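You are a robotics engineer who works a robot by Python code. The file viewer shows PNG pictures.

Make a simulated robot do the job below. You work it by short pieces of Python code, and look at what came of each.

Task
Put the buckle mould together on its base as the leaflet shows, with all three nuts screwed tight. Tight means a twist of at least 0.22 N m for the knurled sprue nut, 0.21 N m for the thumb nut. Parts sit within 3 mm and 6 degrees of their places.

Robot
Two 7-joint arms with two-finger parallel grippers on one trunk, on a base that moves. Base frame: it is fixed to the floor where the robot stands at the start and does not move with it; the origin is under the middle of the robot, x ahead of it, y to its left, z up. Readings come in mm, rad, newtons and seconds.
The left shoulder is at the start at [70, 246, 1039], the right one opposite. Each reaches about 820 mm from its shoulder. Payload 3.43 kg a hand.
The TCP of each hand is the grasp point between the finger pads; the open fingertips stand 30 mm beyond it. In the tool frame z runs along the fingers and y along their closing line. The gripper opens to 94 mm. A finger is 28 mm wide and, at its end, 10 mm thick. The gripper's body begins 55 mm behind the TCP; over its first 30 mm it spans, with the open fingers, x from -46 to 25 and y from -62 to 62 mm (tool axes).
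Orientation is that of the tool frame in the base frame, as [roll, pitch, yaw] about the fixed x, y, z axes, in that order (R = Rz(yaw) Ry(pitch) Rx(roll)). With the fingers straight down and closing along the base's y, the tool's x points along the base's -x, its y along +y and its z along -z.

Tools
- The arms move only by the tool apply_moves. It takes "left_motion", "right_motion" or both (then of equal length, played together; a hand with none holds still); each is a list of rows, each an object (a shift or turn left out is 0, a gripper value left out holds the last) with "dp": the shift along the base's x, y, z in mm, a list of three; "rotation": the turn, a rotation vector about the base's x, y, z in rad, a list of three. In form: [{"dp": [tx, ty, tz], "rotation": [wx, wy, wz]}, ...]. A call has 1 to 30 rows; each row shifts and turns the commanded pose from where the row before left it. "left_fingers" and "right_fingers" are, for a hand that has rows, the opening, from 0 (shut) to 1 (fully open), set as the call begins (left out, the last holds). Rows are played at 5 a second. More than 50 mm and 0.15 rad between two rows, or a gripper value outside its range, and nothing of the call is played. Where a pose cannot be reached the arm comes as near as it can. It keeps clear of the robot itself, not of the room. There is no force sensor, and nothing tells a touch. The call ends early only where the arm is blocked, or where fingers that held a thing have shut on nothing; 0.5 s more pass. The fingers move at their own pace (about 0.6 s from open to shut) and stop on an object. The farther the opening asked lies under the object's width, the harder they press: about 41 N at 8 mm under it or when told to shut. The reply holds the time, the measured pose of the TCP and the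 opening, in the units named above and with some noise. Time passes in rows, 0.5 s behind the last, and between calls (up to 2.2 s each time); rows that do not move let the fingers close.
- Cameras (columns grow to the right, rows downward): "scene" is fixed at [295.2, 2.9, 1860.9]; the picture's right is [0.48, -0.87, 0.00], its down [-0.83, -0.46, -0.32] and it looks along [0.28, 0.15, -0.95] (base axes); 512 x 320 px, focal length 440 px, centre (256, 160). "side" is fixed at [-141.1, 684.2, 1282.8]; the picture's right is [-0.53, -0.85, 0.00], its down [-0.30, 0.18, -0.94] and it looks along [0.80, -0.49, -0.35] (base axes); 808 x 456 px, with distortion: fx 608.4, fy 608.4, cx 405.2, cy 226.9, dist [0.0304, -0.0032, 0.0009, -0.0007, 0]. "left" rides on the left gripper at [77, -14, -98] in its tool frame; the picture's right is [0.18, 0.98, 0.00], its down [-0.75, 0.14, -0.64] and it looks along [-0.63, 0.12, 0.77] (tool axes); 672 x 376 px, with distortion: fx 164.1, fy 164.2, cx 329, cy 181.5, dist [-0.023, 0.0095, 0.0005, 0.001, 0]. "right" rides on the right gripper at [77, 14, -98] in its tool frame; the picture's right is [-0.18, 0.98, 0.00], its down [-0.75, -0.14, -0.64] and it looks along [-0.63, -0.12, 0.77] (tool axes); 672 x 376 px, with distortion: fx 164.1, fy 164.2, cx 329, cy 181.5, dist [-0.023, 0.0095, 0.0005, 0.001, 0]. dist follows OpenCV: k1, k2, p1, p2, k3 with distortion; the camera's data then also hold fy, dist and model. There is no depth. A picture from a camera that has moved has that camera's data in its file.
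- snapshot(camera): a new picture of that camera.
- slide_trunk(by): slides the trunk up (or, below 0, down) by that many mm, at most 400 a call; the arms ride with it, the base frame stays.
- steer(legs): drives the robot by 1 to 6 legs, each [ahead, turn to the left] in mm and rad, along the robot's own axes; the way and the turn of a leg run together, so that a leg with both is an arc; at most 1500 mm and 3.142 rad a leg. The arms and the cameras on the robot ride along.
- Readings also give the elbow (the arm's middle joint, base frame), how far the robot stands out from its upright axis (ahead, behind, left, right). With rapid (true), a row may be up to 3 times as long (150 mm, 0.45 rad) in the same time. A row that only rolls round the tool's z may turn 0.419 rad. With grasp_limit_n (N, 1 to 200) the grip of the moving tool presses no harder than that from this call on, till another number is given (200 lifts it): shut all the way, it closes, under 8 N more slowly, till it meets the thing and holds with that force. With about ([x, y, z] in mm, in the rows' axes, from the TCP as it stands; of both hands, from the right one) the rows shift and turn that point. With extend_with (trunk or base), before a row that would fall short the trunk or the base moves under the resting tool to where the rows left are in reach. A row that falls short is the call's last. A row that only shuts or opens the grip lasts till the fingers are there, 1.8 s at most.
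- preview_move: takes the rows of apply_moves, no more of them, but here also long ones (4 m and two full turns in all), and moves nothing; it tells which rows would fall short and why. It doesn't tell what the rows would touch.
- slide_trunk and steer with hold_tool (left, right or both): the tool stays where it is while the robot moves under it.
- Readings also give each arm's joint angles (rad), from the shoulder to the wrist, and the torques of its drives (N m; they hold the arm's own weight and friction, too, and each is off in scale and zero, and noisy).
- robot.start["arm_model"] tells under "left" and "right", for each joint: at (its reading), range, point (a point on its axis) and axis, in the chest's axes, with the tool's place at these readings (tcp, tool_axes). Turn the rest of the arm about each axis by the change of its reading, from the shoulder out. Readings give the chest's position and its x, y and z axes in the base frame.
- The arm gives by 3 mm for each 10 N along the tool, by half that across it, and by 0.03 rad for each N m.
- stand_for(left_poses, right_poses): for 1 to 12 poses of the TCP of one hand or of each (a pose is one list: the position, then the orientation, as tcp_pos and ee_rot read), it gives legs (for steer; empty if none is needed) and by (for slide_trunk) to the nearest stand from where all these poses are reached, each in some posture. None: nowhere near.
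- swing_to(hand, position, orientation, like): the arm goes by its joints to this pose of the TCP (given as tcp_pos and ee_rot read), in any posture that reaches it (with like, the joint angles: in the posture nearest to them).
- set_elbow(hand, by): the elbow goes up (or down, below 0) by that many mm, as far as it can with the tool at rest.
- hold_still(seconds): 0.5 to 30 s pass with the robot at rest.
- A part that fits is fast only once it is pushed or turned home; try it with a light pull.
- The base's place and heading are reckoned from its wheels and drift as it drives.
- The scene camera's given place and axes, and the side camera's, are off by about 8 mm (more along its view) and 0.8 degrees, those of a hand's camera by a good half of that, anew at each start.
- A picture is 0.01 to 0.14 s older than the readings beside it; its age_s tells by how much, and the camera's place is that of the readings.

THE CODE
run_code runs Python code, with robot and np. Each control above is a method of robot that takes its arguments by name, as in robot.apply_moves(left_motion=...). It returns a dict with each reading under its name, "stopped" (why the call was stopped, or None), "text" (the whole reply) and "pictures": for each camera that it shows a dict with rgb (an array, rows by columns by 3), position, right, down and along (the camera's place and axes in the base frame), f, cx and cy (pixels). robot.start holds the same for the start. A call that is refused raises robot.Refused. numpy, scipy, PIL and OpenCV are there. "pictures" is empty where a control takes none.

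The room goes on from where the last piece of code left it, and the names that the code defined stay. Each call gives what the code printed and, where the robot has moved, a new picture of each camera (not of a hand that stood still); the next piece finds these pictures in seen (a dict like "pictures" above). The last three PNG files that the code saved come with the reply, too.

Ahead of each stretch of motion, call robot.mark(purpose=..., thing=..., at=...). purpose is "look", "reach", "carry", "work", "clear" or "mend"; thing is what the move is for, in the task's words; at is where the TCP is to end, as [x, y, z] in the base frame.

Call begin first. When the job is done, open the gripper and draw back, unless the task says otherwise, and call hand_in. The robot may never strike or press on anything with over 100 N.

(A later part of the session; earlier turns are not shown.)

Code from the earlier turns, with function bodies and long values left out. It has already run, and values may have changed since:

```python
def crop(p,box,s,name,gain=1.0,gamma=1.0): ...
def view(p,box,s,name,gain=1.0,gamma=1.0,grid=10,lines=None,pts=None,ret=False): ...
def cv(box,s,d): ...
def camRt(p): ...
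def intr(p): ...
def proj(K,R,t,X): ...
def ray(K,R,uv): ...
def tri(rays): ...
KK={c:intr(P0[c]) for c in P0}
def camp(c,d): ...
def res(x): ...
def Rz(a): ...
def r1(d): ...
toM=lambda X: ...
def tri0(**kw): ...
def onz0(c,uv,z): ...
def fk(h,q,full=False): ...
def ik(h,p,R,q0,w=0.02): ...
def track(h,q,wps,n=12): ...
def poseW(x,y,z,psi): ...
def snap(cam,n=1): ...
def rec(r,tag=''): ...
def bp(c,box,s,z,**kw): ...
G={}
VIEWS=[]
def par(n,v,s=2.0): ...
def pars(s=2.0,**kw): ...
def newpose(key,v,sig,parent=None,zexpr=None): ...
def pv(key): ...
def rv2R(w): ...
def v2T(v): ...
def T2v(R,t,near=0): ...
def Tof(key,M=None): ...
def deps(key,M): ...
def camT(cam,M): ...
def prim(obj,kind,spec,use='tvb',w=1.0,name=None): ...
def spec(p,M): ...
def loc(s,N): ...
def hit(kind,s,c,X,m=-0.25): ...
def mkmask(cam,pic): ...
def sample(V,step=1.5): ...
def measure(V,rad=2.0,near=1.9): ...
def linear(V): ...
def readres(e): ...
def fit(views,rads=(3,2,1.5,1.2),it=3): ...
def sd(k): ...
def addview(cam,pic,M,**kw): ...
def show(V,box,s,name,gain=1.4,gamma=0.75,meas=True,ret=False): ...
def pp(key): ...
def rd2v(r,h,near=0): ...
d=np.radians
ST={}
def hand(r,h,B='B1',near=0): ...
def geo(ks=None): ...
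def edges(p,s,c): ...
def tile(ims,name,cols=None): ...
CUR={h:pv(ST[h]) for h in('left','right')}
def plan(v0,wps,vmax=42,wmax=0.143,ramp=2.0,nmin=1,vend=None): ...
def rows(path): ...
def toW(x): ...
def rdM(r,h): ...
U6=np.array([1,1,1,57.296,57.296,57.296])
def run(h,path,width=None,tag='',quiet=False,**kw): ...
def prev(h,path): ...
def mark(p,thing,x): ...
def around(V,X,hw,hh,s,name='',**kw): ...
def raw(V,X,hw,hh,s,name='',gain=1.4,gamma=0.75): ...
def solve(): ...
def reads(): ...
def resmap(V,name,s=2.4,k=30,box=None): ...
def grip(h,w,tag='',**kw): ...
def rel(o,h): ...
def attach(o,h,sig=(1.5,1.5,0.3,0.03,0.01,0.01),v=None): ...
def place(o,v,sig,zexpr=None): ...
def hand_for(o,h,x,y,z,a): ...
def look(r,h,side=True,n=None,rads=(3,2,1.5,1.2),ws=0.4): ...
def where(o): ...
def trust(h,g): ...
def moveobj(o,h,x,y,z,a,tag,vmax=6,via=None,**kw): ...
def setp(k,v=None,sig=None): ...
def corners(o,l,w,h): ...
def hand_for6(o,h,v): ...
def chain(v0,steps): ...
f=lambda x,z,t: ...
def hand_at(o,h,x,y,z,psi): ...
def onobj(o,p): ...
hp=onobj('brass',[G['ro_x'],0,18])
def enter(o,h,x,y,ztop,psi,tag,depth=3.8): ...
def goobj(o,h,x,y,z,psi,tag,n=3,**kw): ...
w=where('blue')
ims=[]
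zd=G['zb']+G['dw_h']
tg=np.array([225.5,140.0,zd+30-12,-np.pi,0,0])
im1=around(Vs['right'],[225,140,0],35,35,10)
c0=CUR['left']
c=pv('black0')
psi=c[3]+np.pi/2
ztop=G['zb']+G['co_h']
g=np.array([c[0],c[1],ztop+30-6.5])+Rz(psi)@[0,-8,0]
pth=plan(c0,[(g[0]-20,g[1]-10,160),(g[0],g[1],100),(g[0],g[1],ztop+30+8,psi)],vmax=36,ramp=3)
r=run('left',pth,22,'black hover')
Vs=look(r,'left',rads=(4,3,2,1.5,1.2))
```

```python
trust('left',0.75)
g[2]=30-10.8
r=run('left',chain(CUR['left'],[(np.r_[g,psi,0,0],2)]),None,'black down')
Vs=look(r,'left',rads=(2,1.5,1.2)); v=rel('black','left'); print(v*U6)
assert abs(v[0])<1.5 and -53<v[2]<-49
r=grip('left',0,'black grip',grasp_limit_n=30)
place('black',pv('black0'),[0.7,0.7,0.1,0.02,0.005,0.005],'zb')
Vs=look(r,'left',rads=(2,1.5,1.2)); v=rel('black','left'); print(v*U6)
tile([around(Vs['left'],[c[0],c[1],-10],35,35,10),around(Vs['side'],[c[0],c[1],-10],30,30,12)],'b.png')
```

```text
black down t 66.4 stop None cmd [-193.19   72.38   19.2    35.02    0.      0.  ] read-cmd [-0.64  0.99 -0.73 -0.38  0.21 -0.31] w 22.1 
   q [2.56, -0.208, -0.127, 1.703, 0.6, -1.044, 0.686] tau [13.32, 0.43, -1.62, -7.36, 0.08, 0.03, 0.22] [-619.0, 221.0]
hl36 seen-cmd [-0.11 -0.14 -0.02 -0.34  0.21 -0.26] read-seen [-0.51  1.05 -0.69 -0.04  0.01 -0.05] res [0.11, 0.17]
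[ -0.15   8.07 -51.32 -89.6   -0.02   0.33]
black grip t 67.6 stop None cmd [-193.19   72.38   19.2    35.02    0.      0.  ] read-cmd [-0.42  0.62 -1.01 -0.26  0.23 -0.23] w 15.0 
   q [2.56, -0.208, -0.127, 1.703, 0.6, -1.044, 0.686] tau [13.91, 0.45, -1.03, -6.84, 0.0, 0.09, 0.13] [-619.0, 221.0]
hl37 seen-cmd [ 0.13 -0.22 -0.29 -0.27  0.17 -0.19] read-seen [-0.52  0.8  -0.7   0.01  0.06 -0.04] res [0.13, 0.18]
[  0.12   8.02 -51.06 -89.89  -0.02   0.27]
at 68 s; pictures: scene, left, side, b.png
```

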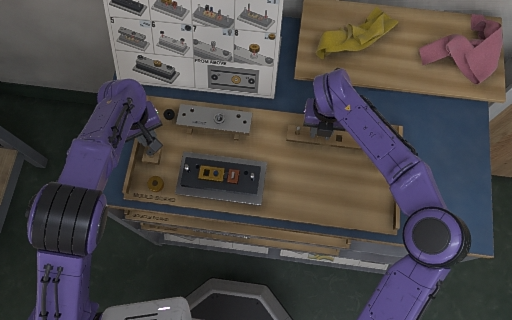

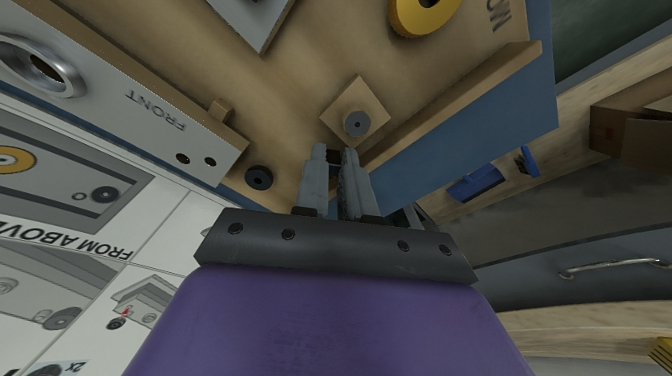

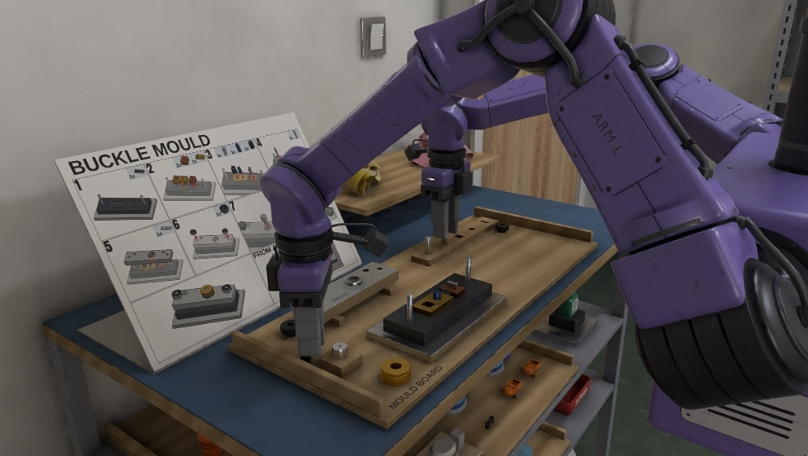

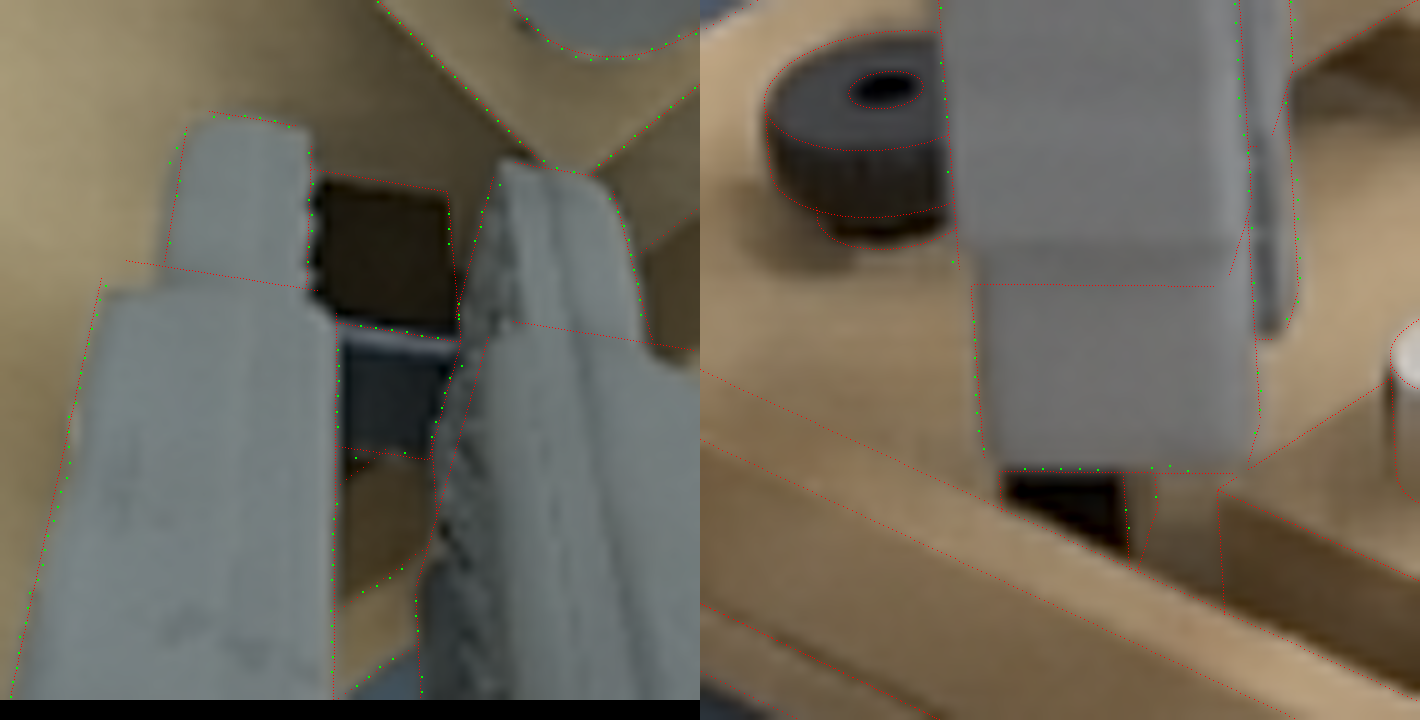

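```python
v[0]=0; v[3]=-np.pi/2; v[5]=0
attach('black','left',(0.2,0.4,0.2,0.004,0.01,0.003),v)
trust('left',0.4); c0=CUR['left']; hp=onobj('brass',[G['sq_x'],0,18]); ya=pv(ST['brass'])[3]*0.5
tg=hand_at('black','left',hp[0],hp[1],12.5,-np.pi/2+ya)
mark('carry','black square core',hand_at('black','left',hp[0],hp[1],-10,-np.pi/2))
pth=plan(c0,[(c0[0],c0[1],75),(c0[0]+15,c0[1]-6,120),(tg[0]-8,tg[1]+4,140),(tg[0],tg[1],105),tg],vmax=35,ramp=3)
print(np.round(pth[:,:4]*U6[:4]).T)
r=run('left',pth,None,'black carry')
Vs=look(r,'left'); print(where('black'),hp); pp(ST['black']); pp(ST['brass']); geo('sq_x sq_l sq_w k_l k_w')
tile([around(Vs['left'],[-33,0,15],35,35,10),around(Vs['side'],[-33,0,20],25,25,14)],'b.png')
```

```text
[[-193. -193. -193. -192. -190. -186. -178. -166. -151. -135. -120. -103.  -87.  -71.  -56.  -46.  -43.  -42.  -42.  -42.]
 [  72.   72.   72.   72.   71.   69.   66.   60.   53.   45.   38.   30.   22.   14.    7.    2.    0.    0.   -0.   -0.]
 [  19.   22.   31.   46.   64.   82.   97.  109.  117.  123.  126.  129.  130.  128.  122.  108.   91.   76.   67.   64.]
 [  35.   34.   30.   23.   15.    8.   -0.   -8.  -16.  -24.  -32.  -39.  -47.  -55.  -63.  -71.  -78.  -85.  -89.  -90.]]
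black carry t 71.8 stop None cmd [-41.55  -0.06  63.55 -90.14  -0.    -0.02] read-cmd [ 0.67 -0.82  1.36 -0.12 -0.21  0.08] w 15.0 
   q [2.726, 0.01, 0.483, 1.85, 0.054, -1.103, -0.688] tau [11.02, 3.99, 2.6, -7.43, -0.09, 0.14, 0.14] [-619.0, 221.0]
hl38 seen-cmd [ 0.68 -0.7   1.47 -0.08 -0.29  0.04] read-seen [-0.01 -0.11 -0.08 -0.04  0.09  0.04] res [0.1, 0.21]
[-32.76  -1.02  13.99 179.77  -0.3    0.19] [-33.51  -0.07   7.88]
blackH22 [ -0.03   8.12 -51.03 -90.01  -0.18  -0.01] +- [0.14 0.26 0.19 0.23 0.5  0.17]
brassW20 [-21.65  -0.11 -10.12  -0.36   0.     0.  ] +- [0.09 0.08 0.07 0.24 0.   0.  ]
sq_x -11.89(0.06), sq_l 14.49(0.09), sq_w 16.62(0.09), k_l 13.38(0.05), k_w 16.51(0.08)
at 72 s; pictures: scene, left, side, b.png
```

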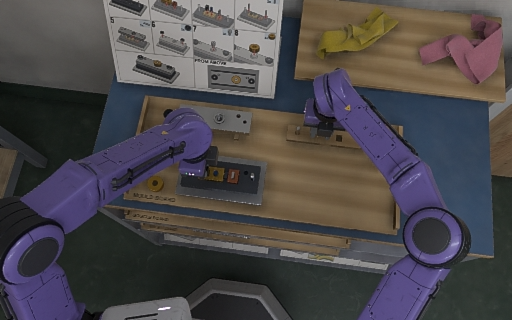

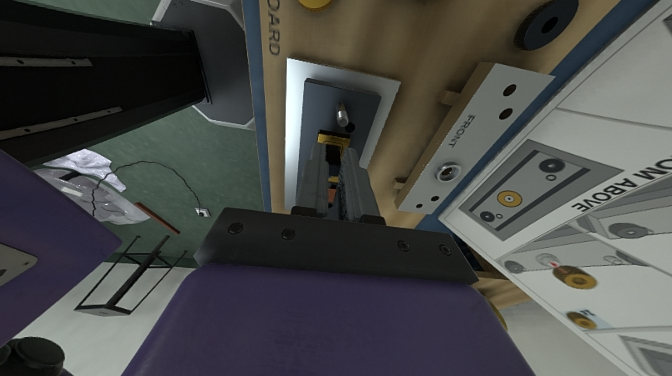

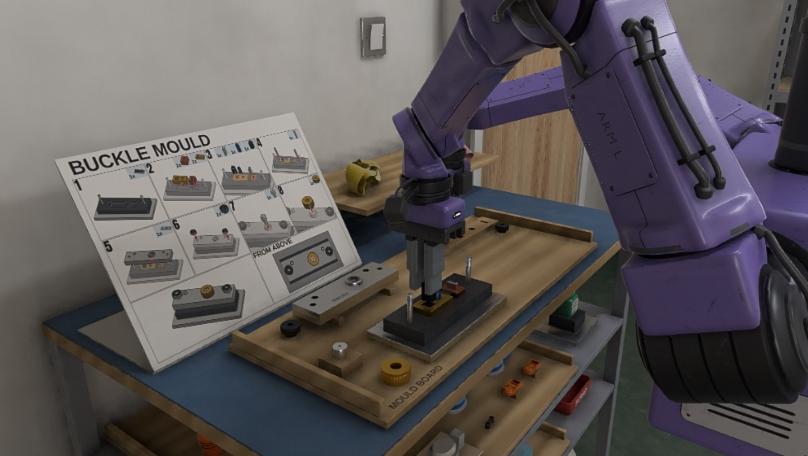

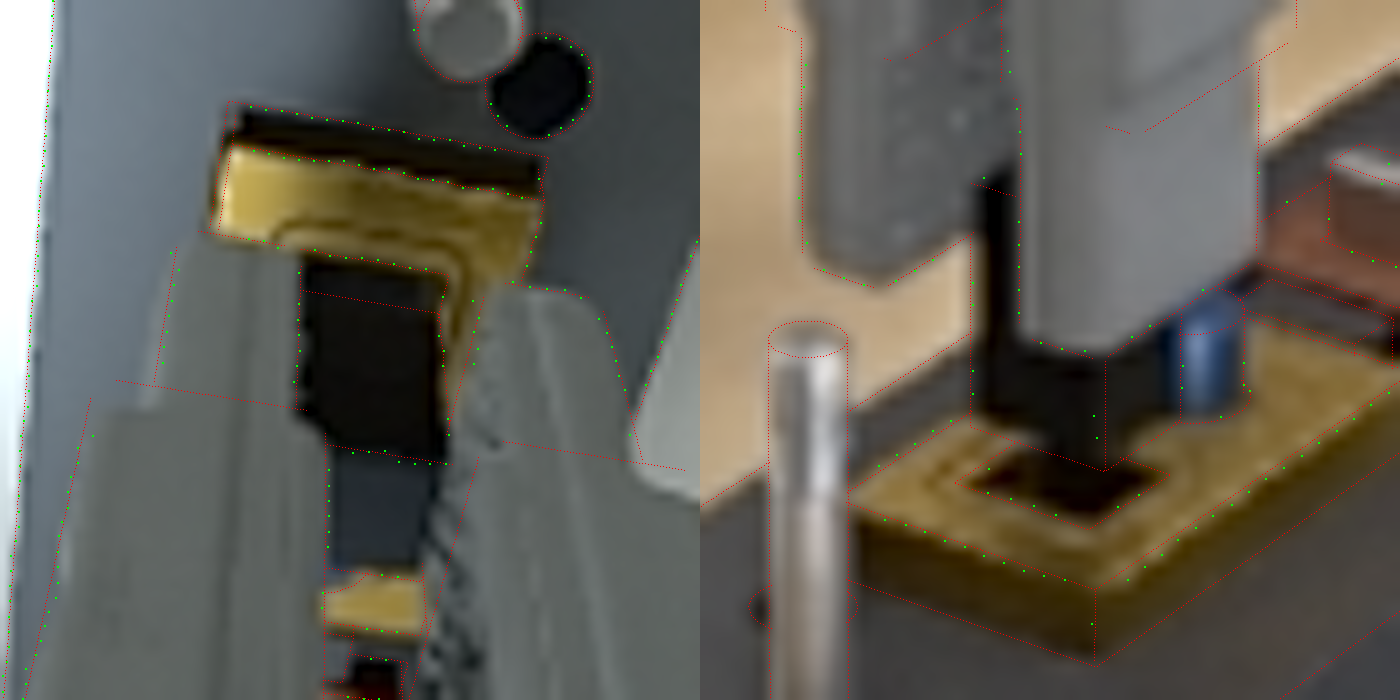

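```python
trust('left',0.7); psi=-np.pi/2+d(-0.3)
r=enter('black','left',hp[0],hp[1],8,psi,'black enter',depth=3.3)
Vs=look(r,'left'); w=where('black'); print(w,hp); pp(ST['black'])
tile([around(Vs['left'],[-33,0,15],35,35,10),around(Vs['side'],[-33,0,20],25,25,14)],'b.png')
```

```text
black enter t 73.0 stop None cmd [-41.79  -0.07  55.71 -90.3    0.01  -0.18] read-cmd [-0.6   0.55  1.03 -0.08  0.14 -0.05] w 15.0 
   q [2.714, 0.009, 0.476, 1.861, 0.037, -1.066, -0.702] tau [11.22, 3.14, 2.38, -7.56, -0.07, 0.1, 0.12] [-619.0, 221.0]
hl39 seen-cmd [-0.32  0.43  0.75 -0.01  0.01 -0.12] read-seen [-0.28  0.11  0.26 -0.06  0.13  0.06] res [0.11, 0.2]
[-33.74   0.32   5.46 179.69   0.01  -0.07] [-33.51  -0.07   7.88]
blackH22 [  0.01   8.1  -51.04 -90.    -0.22  -0.01] +- [0.13 0.24 0.19 0.23 0.49 0.17]
at 73 s; pictures: scene, left, side, b.png
```

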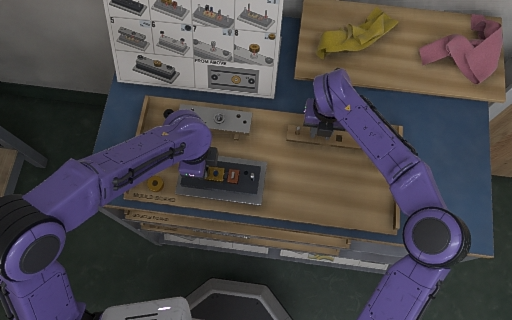

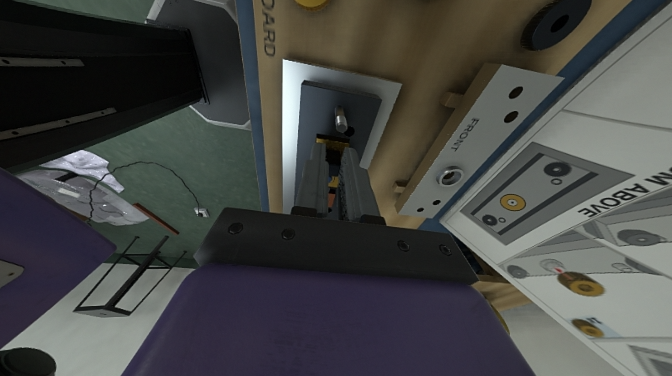

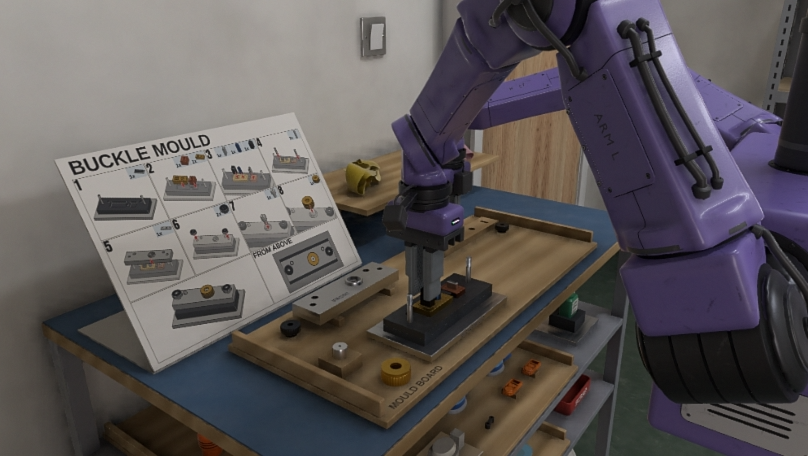

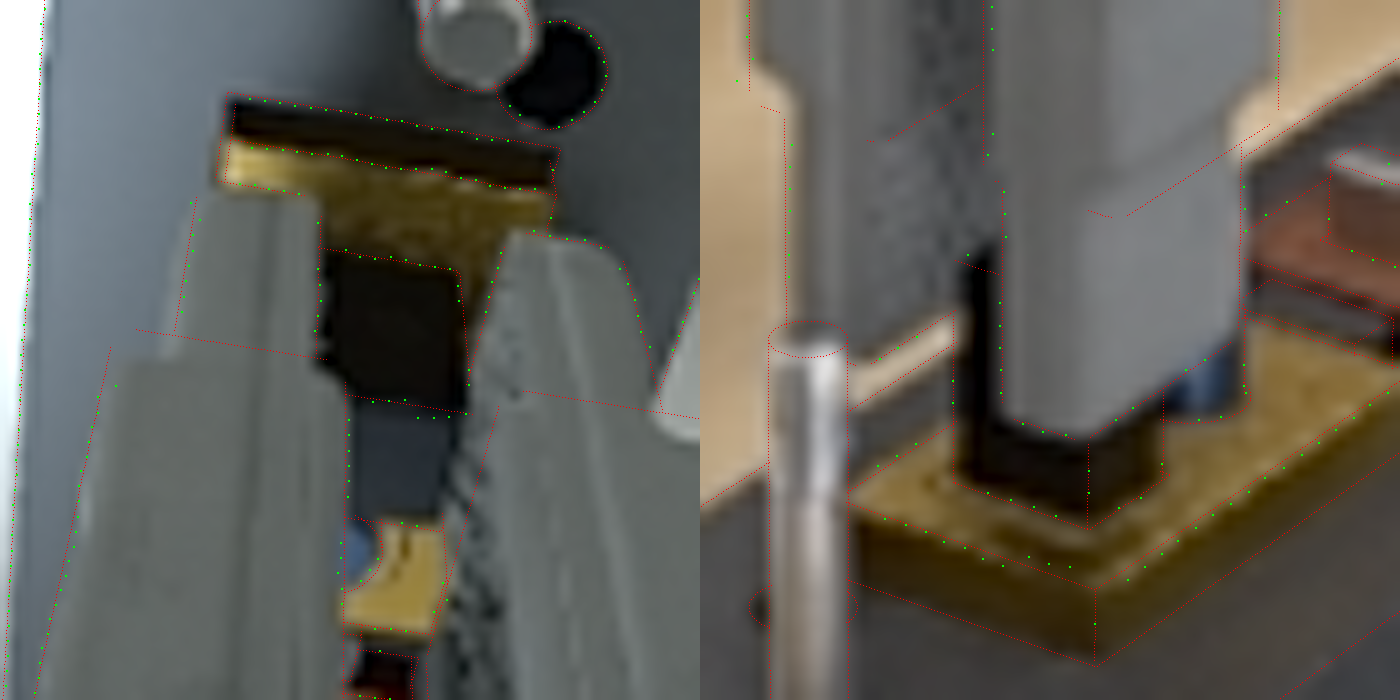

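```python
trust('left',0.5)
r=goobj('black','left',hp[0],hp[1],-11.3,psi,'black home',n=4)
attach('black','left',(0.1,0.3,0.5,0.003,0.02,0.003))
place('brass',pv(ST['brass']),[0.4,0.4,0.1,0.01,0,0])
Vs=look(r,'left'); w=where('black'); print(w); pp(ST['brass'])
assert w[2]<-9
trust('left',[0.3,0.3,0,0.3,0.3,0.3]); c0=CUR['left']
tg=np.array([-225,110,115,-np.pi/2,0,0])
mark('clear','black square core',tg)
r=grip('left',28,'black open')
place('black',[hp[0],hp[1],-10,0,0,0],[0.7,0.7,1,0.03,0.02,0.02]); place('brass',pv(ST['brass']),[0.3,0.3,0.1,0.01,0,0])
Vs=look(r,'left'); pp(ST['black']); pp(ST['brass'])
im1=around(Vs['left'],[-33,0,15],35,35,10)
trust('left',0.4); c0=CUR['left']
pth=plan(c0,[(c0[0],c0[1],90),(c0[0]-15,c0[1]+15,115),tg],vmax=38,ramp=2.5)
r=run('left',pth,72,'left aside')
Vs=look(r,'left'); pp(ST['black'])
tile([im1,around(Vs['side'],[-10,0,10],35,25,12)],'b.png')
```

```text
black home t 74.3 stop None cmd [-41.81  -0.03  39.71 -90.3    0.01  -0.22] read-cmd [-0.22  0.04  0.62 -0.08  0.25 -0.12] w 15.0 
   q [2.684, -0.002, 0.468, 1.871, 0.014, -1.016, -0.712] tau [10.09, 3.19, 1.6, -6.08, -0.23, 0.01, 0.11] [-619.0, 221.0]
hl40 seen-cmd [-0.35  0.43  0.98  0.    0.07 -0.12] read-seen [ 0.12 -0.38 -0.36 -0.08  0.18 -0.  ] res [0.11, 0.21]
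[-33.79   0.42 -10.43 179.71   0.07   0.04]
brassW24 [-21.77  -0.1  -10.13  -0.45   0.     0.  ] +- [0.17 0.25 0.1  0.51 0.   0.  ]
black open t 74.9 stop None cmd [-41.91   0.1   39.71 -90.3    0.03  -0.26] read-cmd [ 0.68  0.58  0.22 -0.08  0.23 -0.09] w 28.1 
   q [2.683, -0.002, 0.468, 1.873, 0.012, -1.011, -0.714] tau [11.86, 2.81, 2.33, -7.0, -0.06, 0.17, 0.16] [-619.0, 221.0]
hl41 seen-cmd [-0.44  0.28 -0.54 -0.    0.04 -0.09] read-seen [ 1.08  0.29  0.73 -0.07  0.19  0.01] res [0.1, 0.16]
blackW25 [-33.72   0.28 -10.33   0.32  -0.37   0.31] +- [0.49 0.39 0.53 1.05 0.87 0.9 ]
brassW26 [-21.76   0.11 -10.12  -0.64   0.     0.  ] +- [0.14 0.13 0.1  0.39 0.   0.  ]
left aside t 77.4 stop None cmd [-225.  110.  115.  -90.    0.    0.] read-cmd [-0.21 -0.26 -0.6   0.08 -0.02  0.06] w 72.1 
   q [2.571, 0.29, 0.253, 1.431, 0.01, -1.442, -0.946] tau [14.91, -2.26, 3.57, -7.83, -0.11, 0.21, 0.15] [-619.0, 221.0]
hl42 seen-cmd [ 0.07 -0.26 -0.81  0.06 -0.07 -0.12] read-seen [-0.27  0.01  0.21  0.02  0.05  0.17] res [0.17, 0.22]
blackW25 [-33.8    0.25 -10.22   0.34  -0.39   0.32] +- [0.45 0.39 0.42 1.04 0.86 0.88]
at 77 s; pictures: scene, left, side, b.png
```

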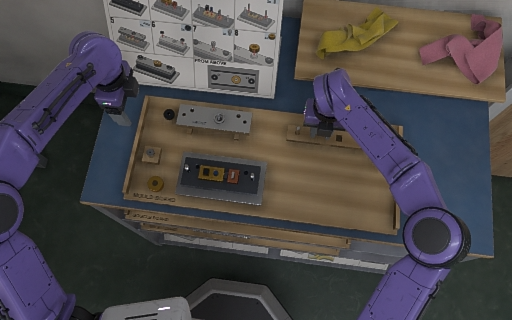

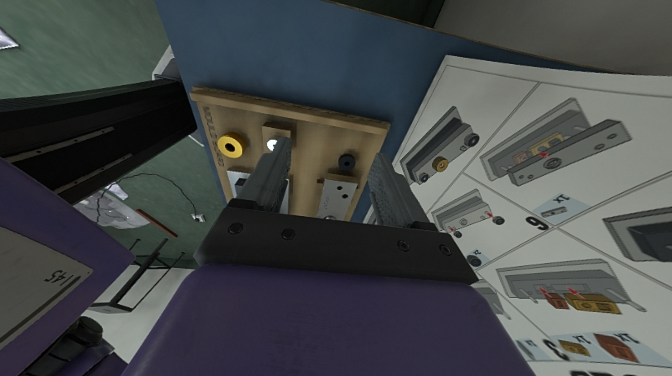

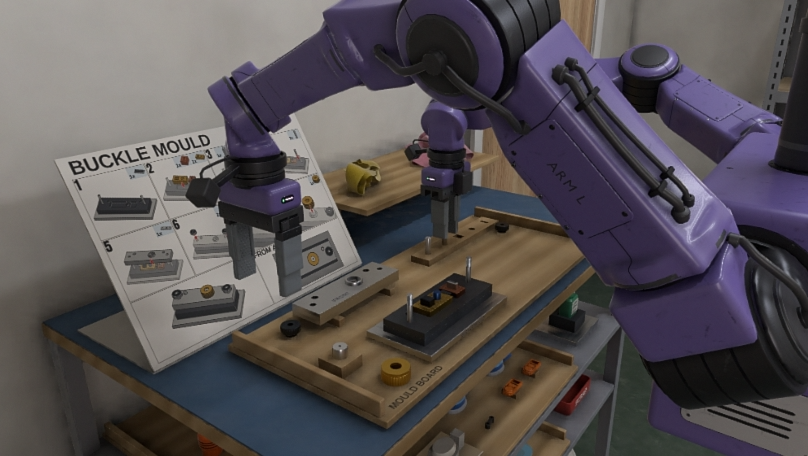

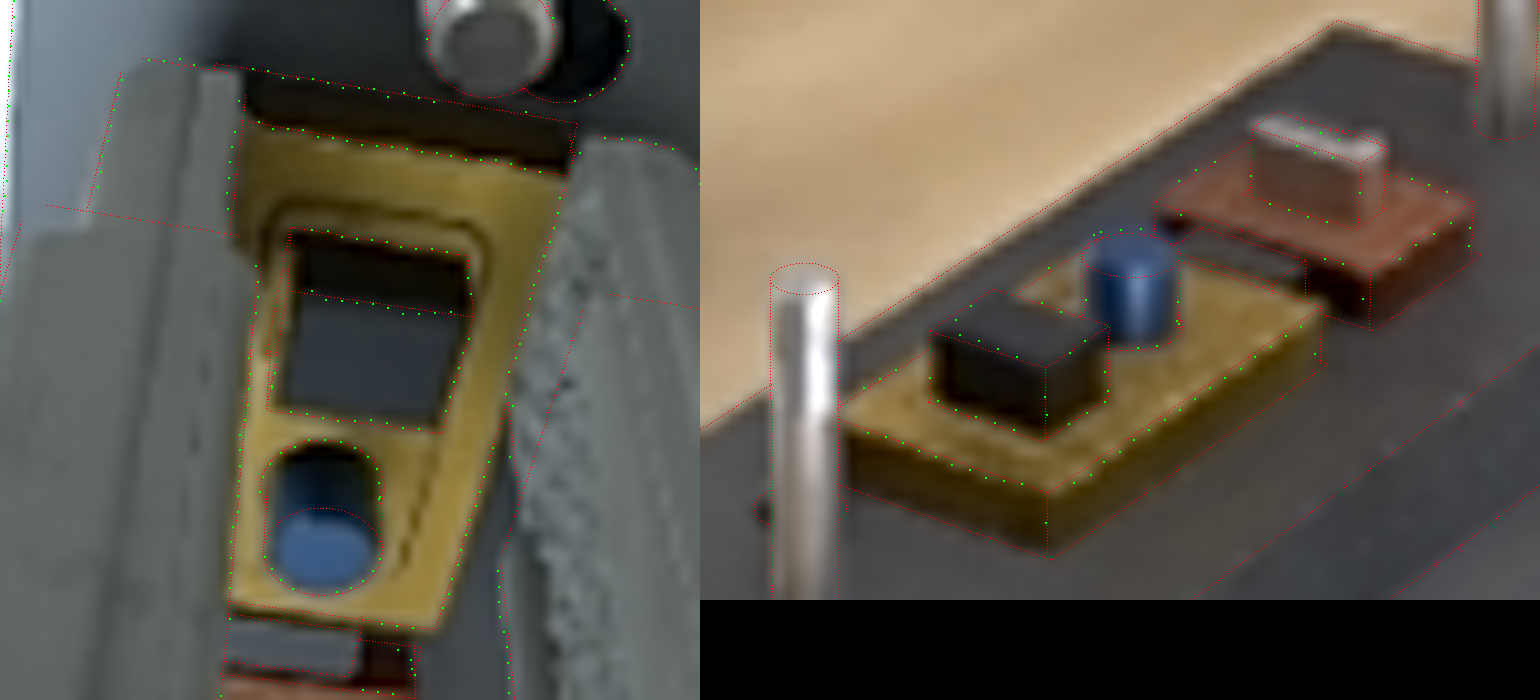

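```python
mark('reach','dowel pin',CUR['right'])
r=grip('right',0,'dw2 grip',grasp_limit_n=35)
place('dw2',pv('dw20'),[0.5,0.3,0.1,0,0.005,0.005],'zb')
Vs=look(r,'right',rads=(2,1.5,1.2)); v=rel('dw2','right'); print(v*U6)
assert 8<r['right_width']<11
v[0]=0; v[5]=0
attach('dw2','right',(0.15,0.4,0.2,0,0.01,0.003),v)
trust('right',0.6); c0=CUR['right']; hp=np.array([-G['dh_x'],G['dh_y']]); psi=d(-232.2)
tg=hand_at('dw2','right',hp[0]+0.3,hp[1]+0.6,4.5,psi)
mark('carry','dowel pin',hand_at('dw2','right',hp[0],hp[1],-10,psi))
pth=plan(c0,[(c0[0],c0[1],85),(c0[0]-15,c0[1]-6,125),(tg[0]+15,tg[1]+12,140),(tg[0]+1,tg[1]+1,105),tg],vmax=35,ramp=3)
print(np.round(pth[:,:4]*U6[:4]).T)
r=run('right',pth,None,'dw2 carry')
Vs=look(r,'right'); print(where('dw2'),hp); pp(ST['dw2'])
tile([around(Vs['right'],[*hp,15],35,35,10),around(Vs['side'],[*hp,20],25,25,14)],'b.png')
```

```text
dw2 grip t 78.1 stop None cmd [ 225.5   140.     29.23 -180.      0.      0.  ] read-cmd [-1.13 -2.06 -0.53 -0.05 -0.23 -0.03] w 8.6 
   q [2.059, 0.489, 0.939, 1.339, 1.62, 1.59, 0.18] tau [19.54, -0.81, 7.87, -5.32, 0.07, 0.04, 0.07] [-619.0, 221.0]
hr43 seen-cmd [-0.78 -1.43  0.41 -0.15 -0.17 -0.14] read-seen [-0.36 -0.61 -0.91  0.1  -0.06  0.1 ] res [0.16, 0.19]
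[  -0.36   -1.6   -61.74 -179.85   -0.17   -0.2 ]
[[ 225.  225.  224.  220.  200.  170.  139.  108.   76.   45.   13.  -18.  -46.  -58.  -60.  -60.]
 [ 139.  139.  139.  137.  129.  116.  103.   90.   76.   63.   49.   35.   22.   15.   14.   14.]
 [  29.   35.   52.   80.  106.  118.  124.  128.  131.  131.  131.  127.  114.   89.   72.   66.]
 [-180. -181. -183. -187. -191. -195. -200. -204. -208. -213. -217. -221. -226. -229. -231. -232.]]
dw2 carry t 82.0 stop None cmd [ -59.78   13.66   66.25 -232.2    -0.1     0.13] read-cmd [-0.44 -1.08  0.48  0.36  0.25 -0.17] w 8.5 
   q [2.122, -0.079, 1.159, 1.304, 1.761, 1.6, 1.618] tau [17.76, 4.07, 7.59, -6.42, 0.2, 0.1, 0.06] [-619.0, 221.0]
hr44 seen-cmd [ 0.3  -0.38 -0.33  0.38  0.15 -0.23] read-seen [-0.72 -0.68  0.78 -0.02  0.1   0.06] res [0.1, 0.16]
[-58.13  14.38   4.18 -51.67   0.14  -0.23] [-58.96  13.93]
dw2H28 [   0.05   -1.63  -61.74 -179.85   -0.16    0.01] +- [0.13 0.38 0.2  0.   0.56 0.17]
at 82 s; pictures: scene, right, side, b.png
```

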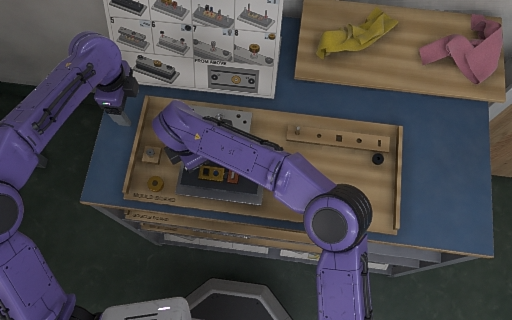

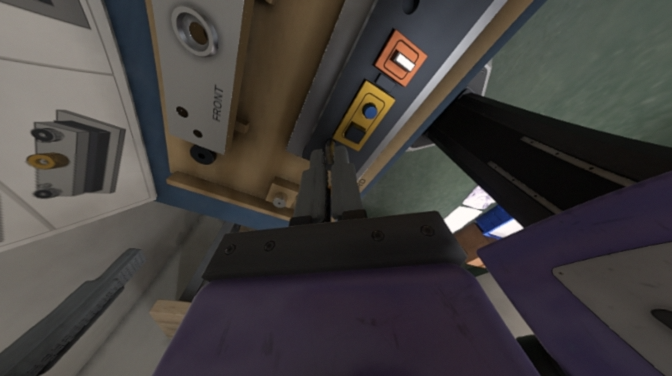

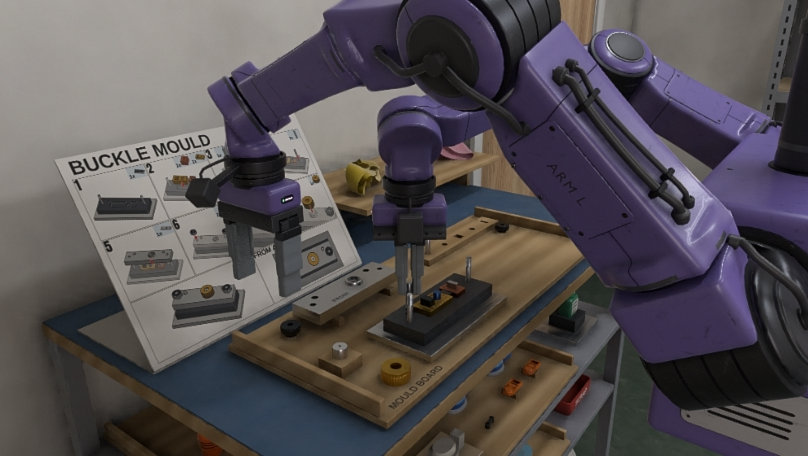

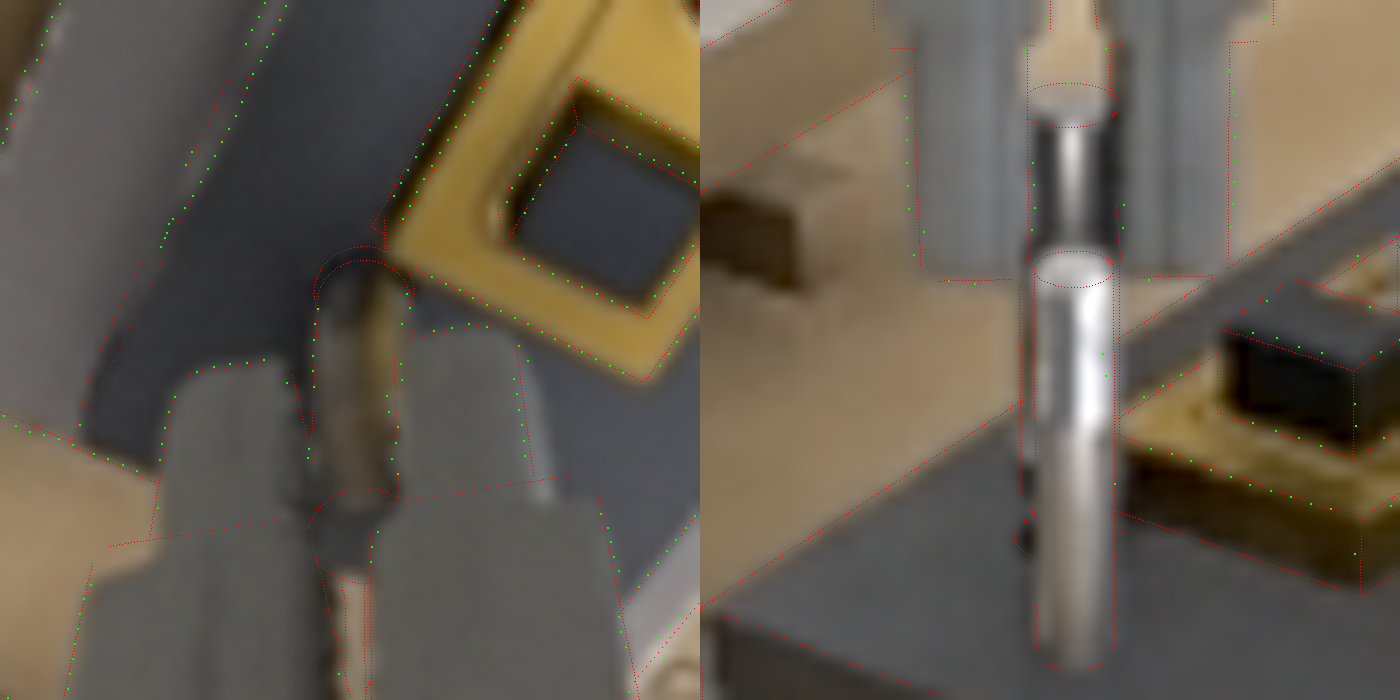

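```python
trust('right',0.7)
r=enter('dw2','right',hp[0],hp[1],0,psi,'dw2 enter',depth=4)
Vs=look(r,'right'); w=where('dw2'); print(w,hp); pp(ST['dw2'])
tile([around(Vs['right'],[*hp,15],35,35,10,gain=2),around(Vs['side'],[*hp,20],25,25,14)],'b.png')
```

```text
dw2 enter t 83.2 stop None cmd [ -60.07   12.99   57.75 -232.2    -0.09    0.13] read-cmd [-0.62  0.56 -0.45 -0.04  0.14 -0.24] w 8.5 
   q [2.108, -0.082, 1.155, 1.309, 1.756, 1.583, 1.641] tau [16.55, 3.49, 7.07, -6.39, 0.16, 0.02, 0.08] [-619.0, 221.0]
hr45 seen-cmd [-0.48 -0.29 -0.23 -0.14  0.1  -0.25] read-seen [-0.13  0.82 -0.21  0.1   0.04  0.01] res [0.1, 0.15]
[-59.21  13.72  -4.23 -52.19   0.13  -0.29] [-58.96  13.93]
dw2H28 [   0.06   -1.58  -61.75 -179.85   -0.2     0.01] +- [0.12 0.37 0.2  0.   0.56 0.17]
at 83 s; pictures: scene, right, side, b.png
```

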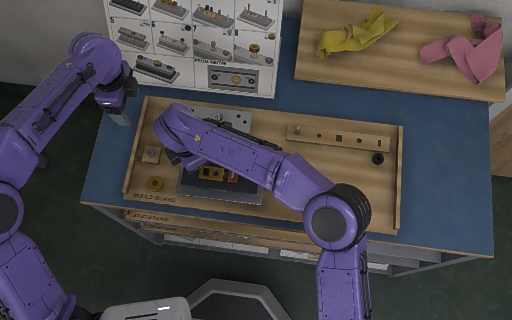

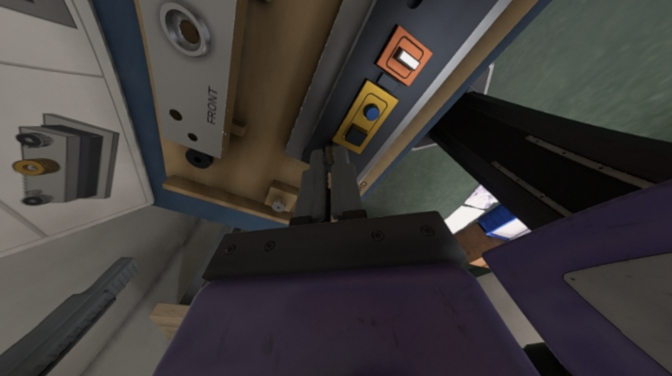

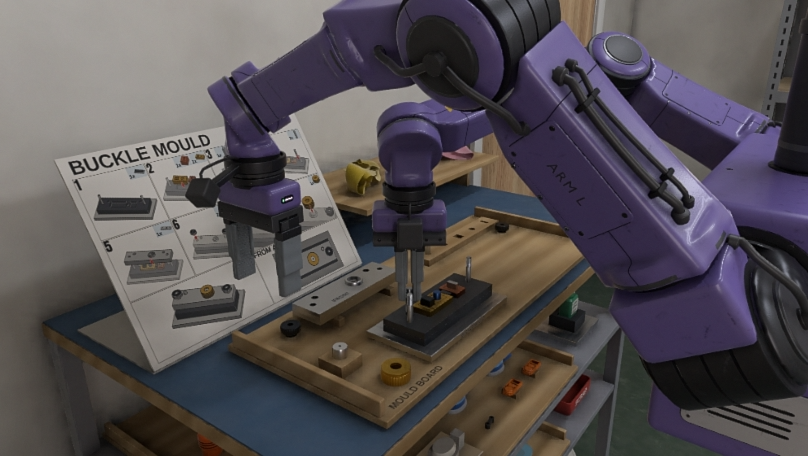

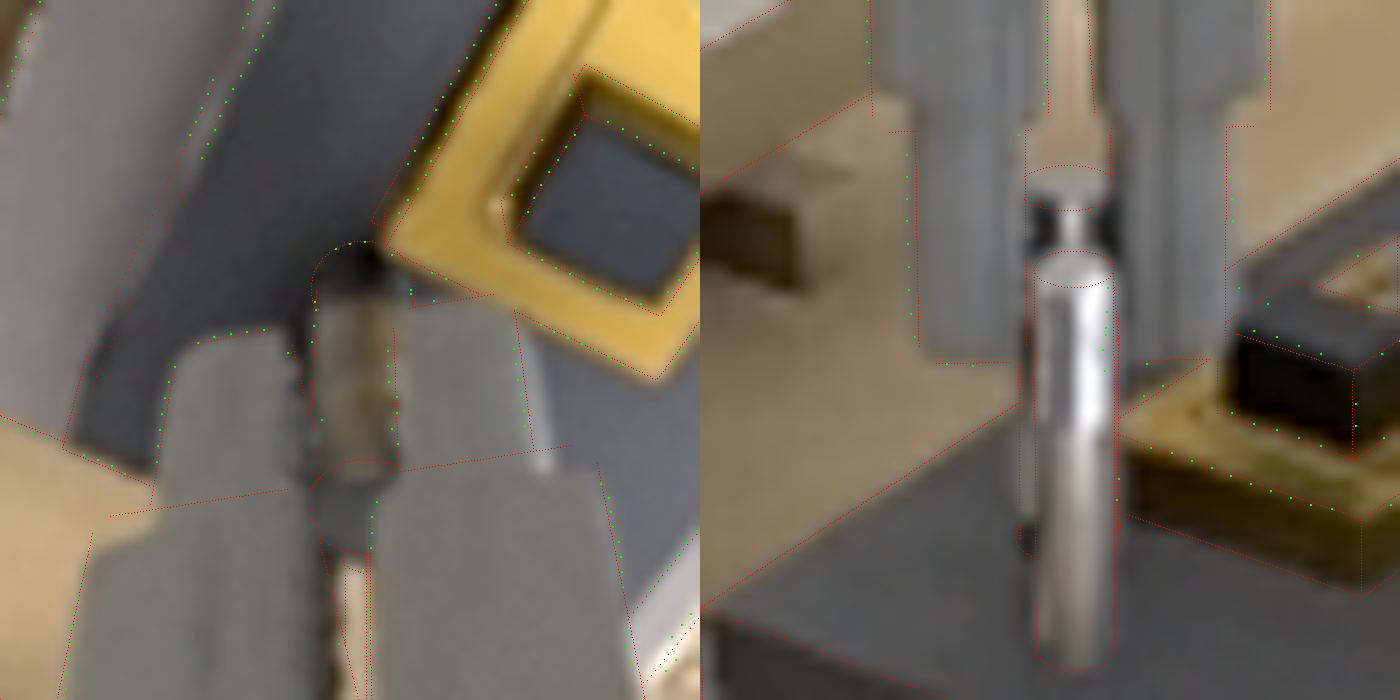

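```python
trust('right',0.6)
r=goobj('dw2','right',hp[0],hp[1],-12,psi,'dw2 home',n=3)
attach('dw2','right',(0.1,0.3,0.3,0,0.02,0.003))
Vs=look(r,'right'); w=where('dw2'); print(w)
```

```text
dw2 home t 84.2 stop None cmd [ -60.     13.04   49.76 -232.2    -0.12    0.17] read-cmd [-0.51  0.09  2.55 -0.04  0.25  0.37] w 8.5 
   q [2.096, -0.075, 1.154, 1.321, 1.752, 1.562, 1.655] tau [15.92, 2.43, 6.77, -4.44, 0.29, 0.06, 0.1] [-619.0, 221.0]
hr46 seen-cmd [ 0.14 -0.    2.1  -0.13  0.12  0.25] read-seen [-0.64  0.09  0.44  0.1   0.13  0.13] res [0.1, 0.14]
[-59.1   14.04  -9.9  -52.19   0.18   0.17]
at 84 s; pictures: scene, right, side
```

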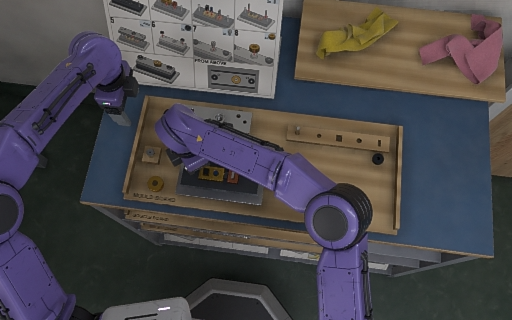

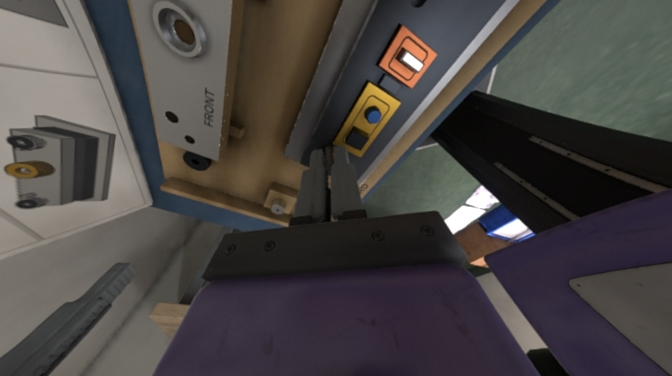

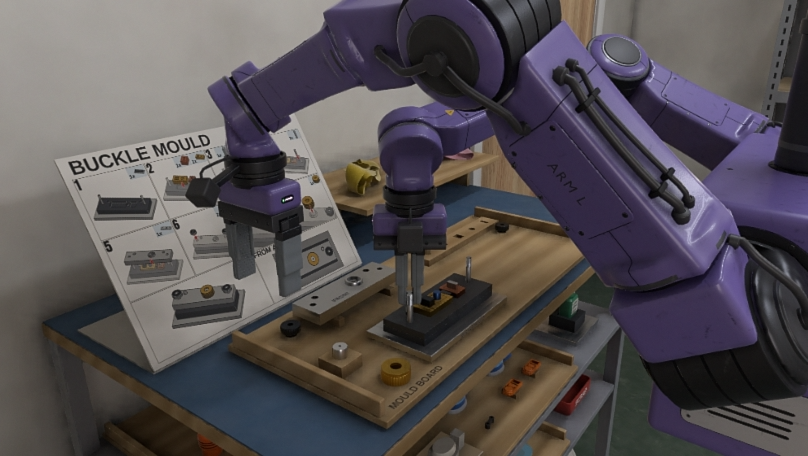

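```python
trust('right',[0.3,0.3,0,0.3,0.3,0.3])
mark('clear','dowel pin',CUR['right'])
r=grip('right',24,'dw2 open')
place('dw2',[hp[0],hp[1],-10,0,0,0],[0.4,0.4,0.3,0,0.04,0.04])
Vs=look(r,'right'); pp(ST['dw2']); im1=around(Vs['right'],[*hp,15],35,35,10,gain=2)
trust('right',0.4); c0=CUR['right']
tg=np.array([170.6,142.5,zd+30-12,-np.pi,0,0])
pth=plan(c0,[(c0[0],c0[1],100),(c0[0]+12,c0[1]+10,118),(tg[0]-12,tg[1]-8,112),(tg[0],tg[1],85),tg],vmax=36,ramp=3)
print(np.round(pth[:,:4]*U6[:4]).T)
mark('reach','dowel pin',tg)
r=run('right',pth,None,'dw1 reach')
Vs=look(r,'right'); print(rel('dw1','right')*U6); pp(ST['dw2'])
tile([im1,around(Vs['right'],[170,140,0],35,35,10)],'b.png')
```

```text
dw2 open t 84.7 stop None cmd [ -59.96   13.04   49.76 -232.24   -0.08    0.24] read-cmd [ 0.04  0.18 -1.06 -0.11 -0.27  0.07] w 23.6 
   q [2.089, -0.079, 1.152, 1.314, 1.754, 1.566, 1.648] tau [16.89, 3.26, 7.4, -6.58, 0.14, 0.09, 0.04] [-619.0, 221.0]
hr47 seen-cmd [-0.28  0.25 -0.44 -0.08 -0.32  0.06] read-seen [ 0.3  -0.06 -0.6  -0.03  0.05  0.01] res [0.1, 0.19]
dw2W30 [-58.98  13.93 -10.08   0.    -0.51   0.62] +- [0.37 0.32 0.26 0.   0.63 0.69]
[[ -60.  -60.  -59.  -53.  -28.    1.   30.   59.   89.  118.  146.  166.  170.  171.  171.]
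 [  13.   13.   14.   18.   33.   49.   65.   81.   97.  113.  128.  140.  142.  142.  142.]
 [  50.   55.   72.   98.  111.  114.  114.  113.  112.  108.  101.   78.   51.   35.   29.]
 [-232. -231. -229. -225. -220. -216. -211. -206. -201. -197. -192. -187. -183. -181. -180.]]
dw1 reach t 88.0 stop None cmd [ 170.6   142.5    29.23 -180.      0.      0.  ] read-cmd [ 0.75  0.38  2.69  0.08 -0.23  0.15] w 23.6 
   q [2.028, 0.356, 0.97, 1.255, 1.656, 1.597, 0.229] tau [20.05, 0.61, 7.69, -4.53, -0.04, 0.0, 0.1] [-619.0, 221.0]
hr48 seen-cmd [ 0.58  0.69  1.67 -0.01 -0.22  0.16] read-seen [ 0.17 -0.29  1.    0.09 -0.01 -0.01] res [0.13, 0.19]
[   1.13    2.96  -63.02 -179.99   -0.22    0.16]
dw2W30 [-59.07  14.01 -10.16   0.    -0.37   0.63] +- [0.36 0.31 0.23 0.   0.61 0.66]
at 88 s; pictures: scene, right, side, b.png
```

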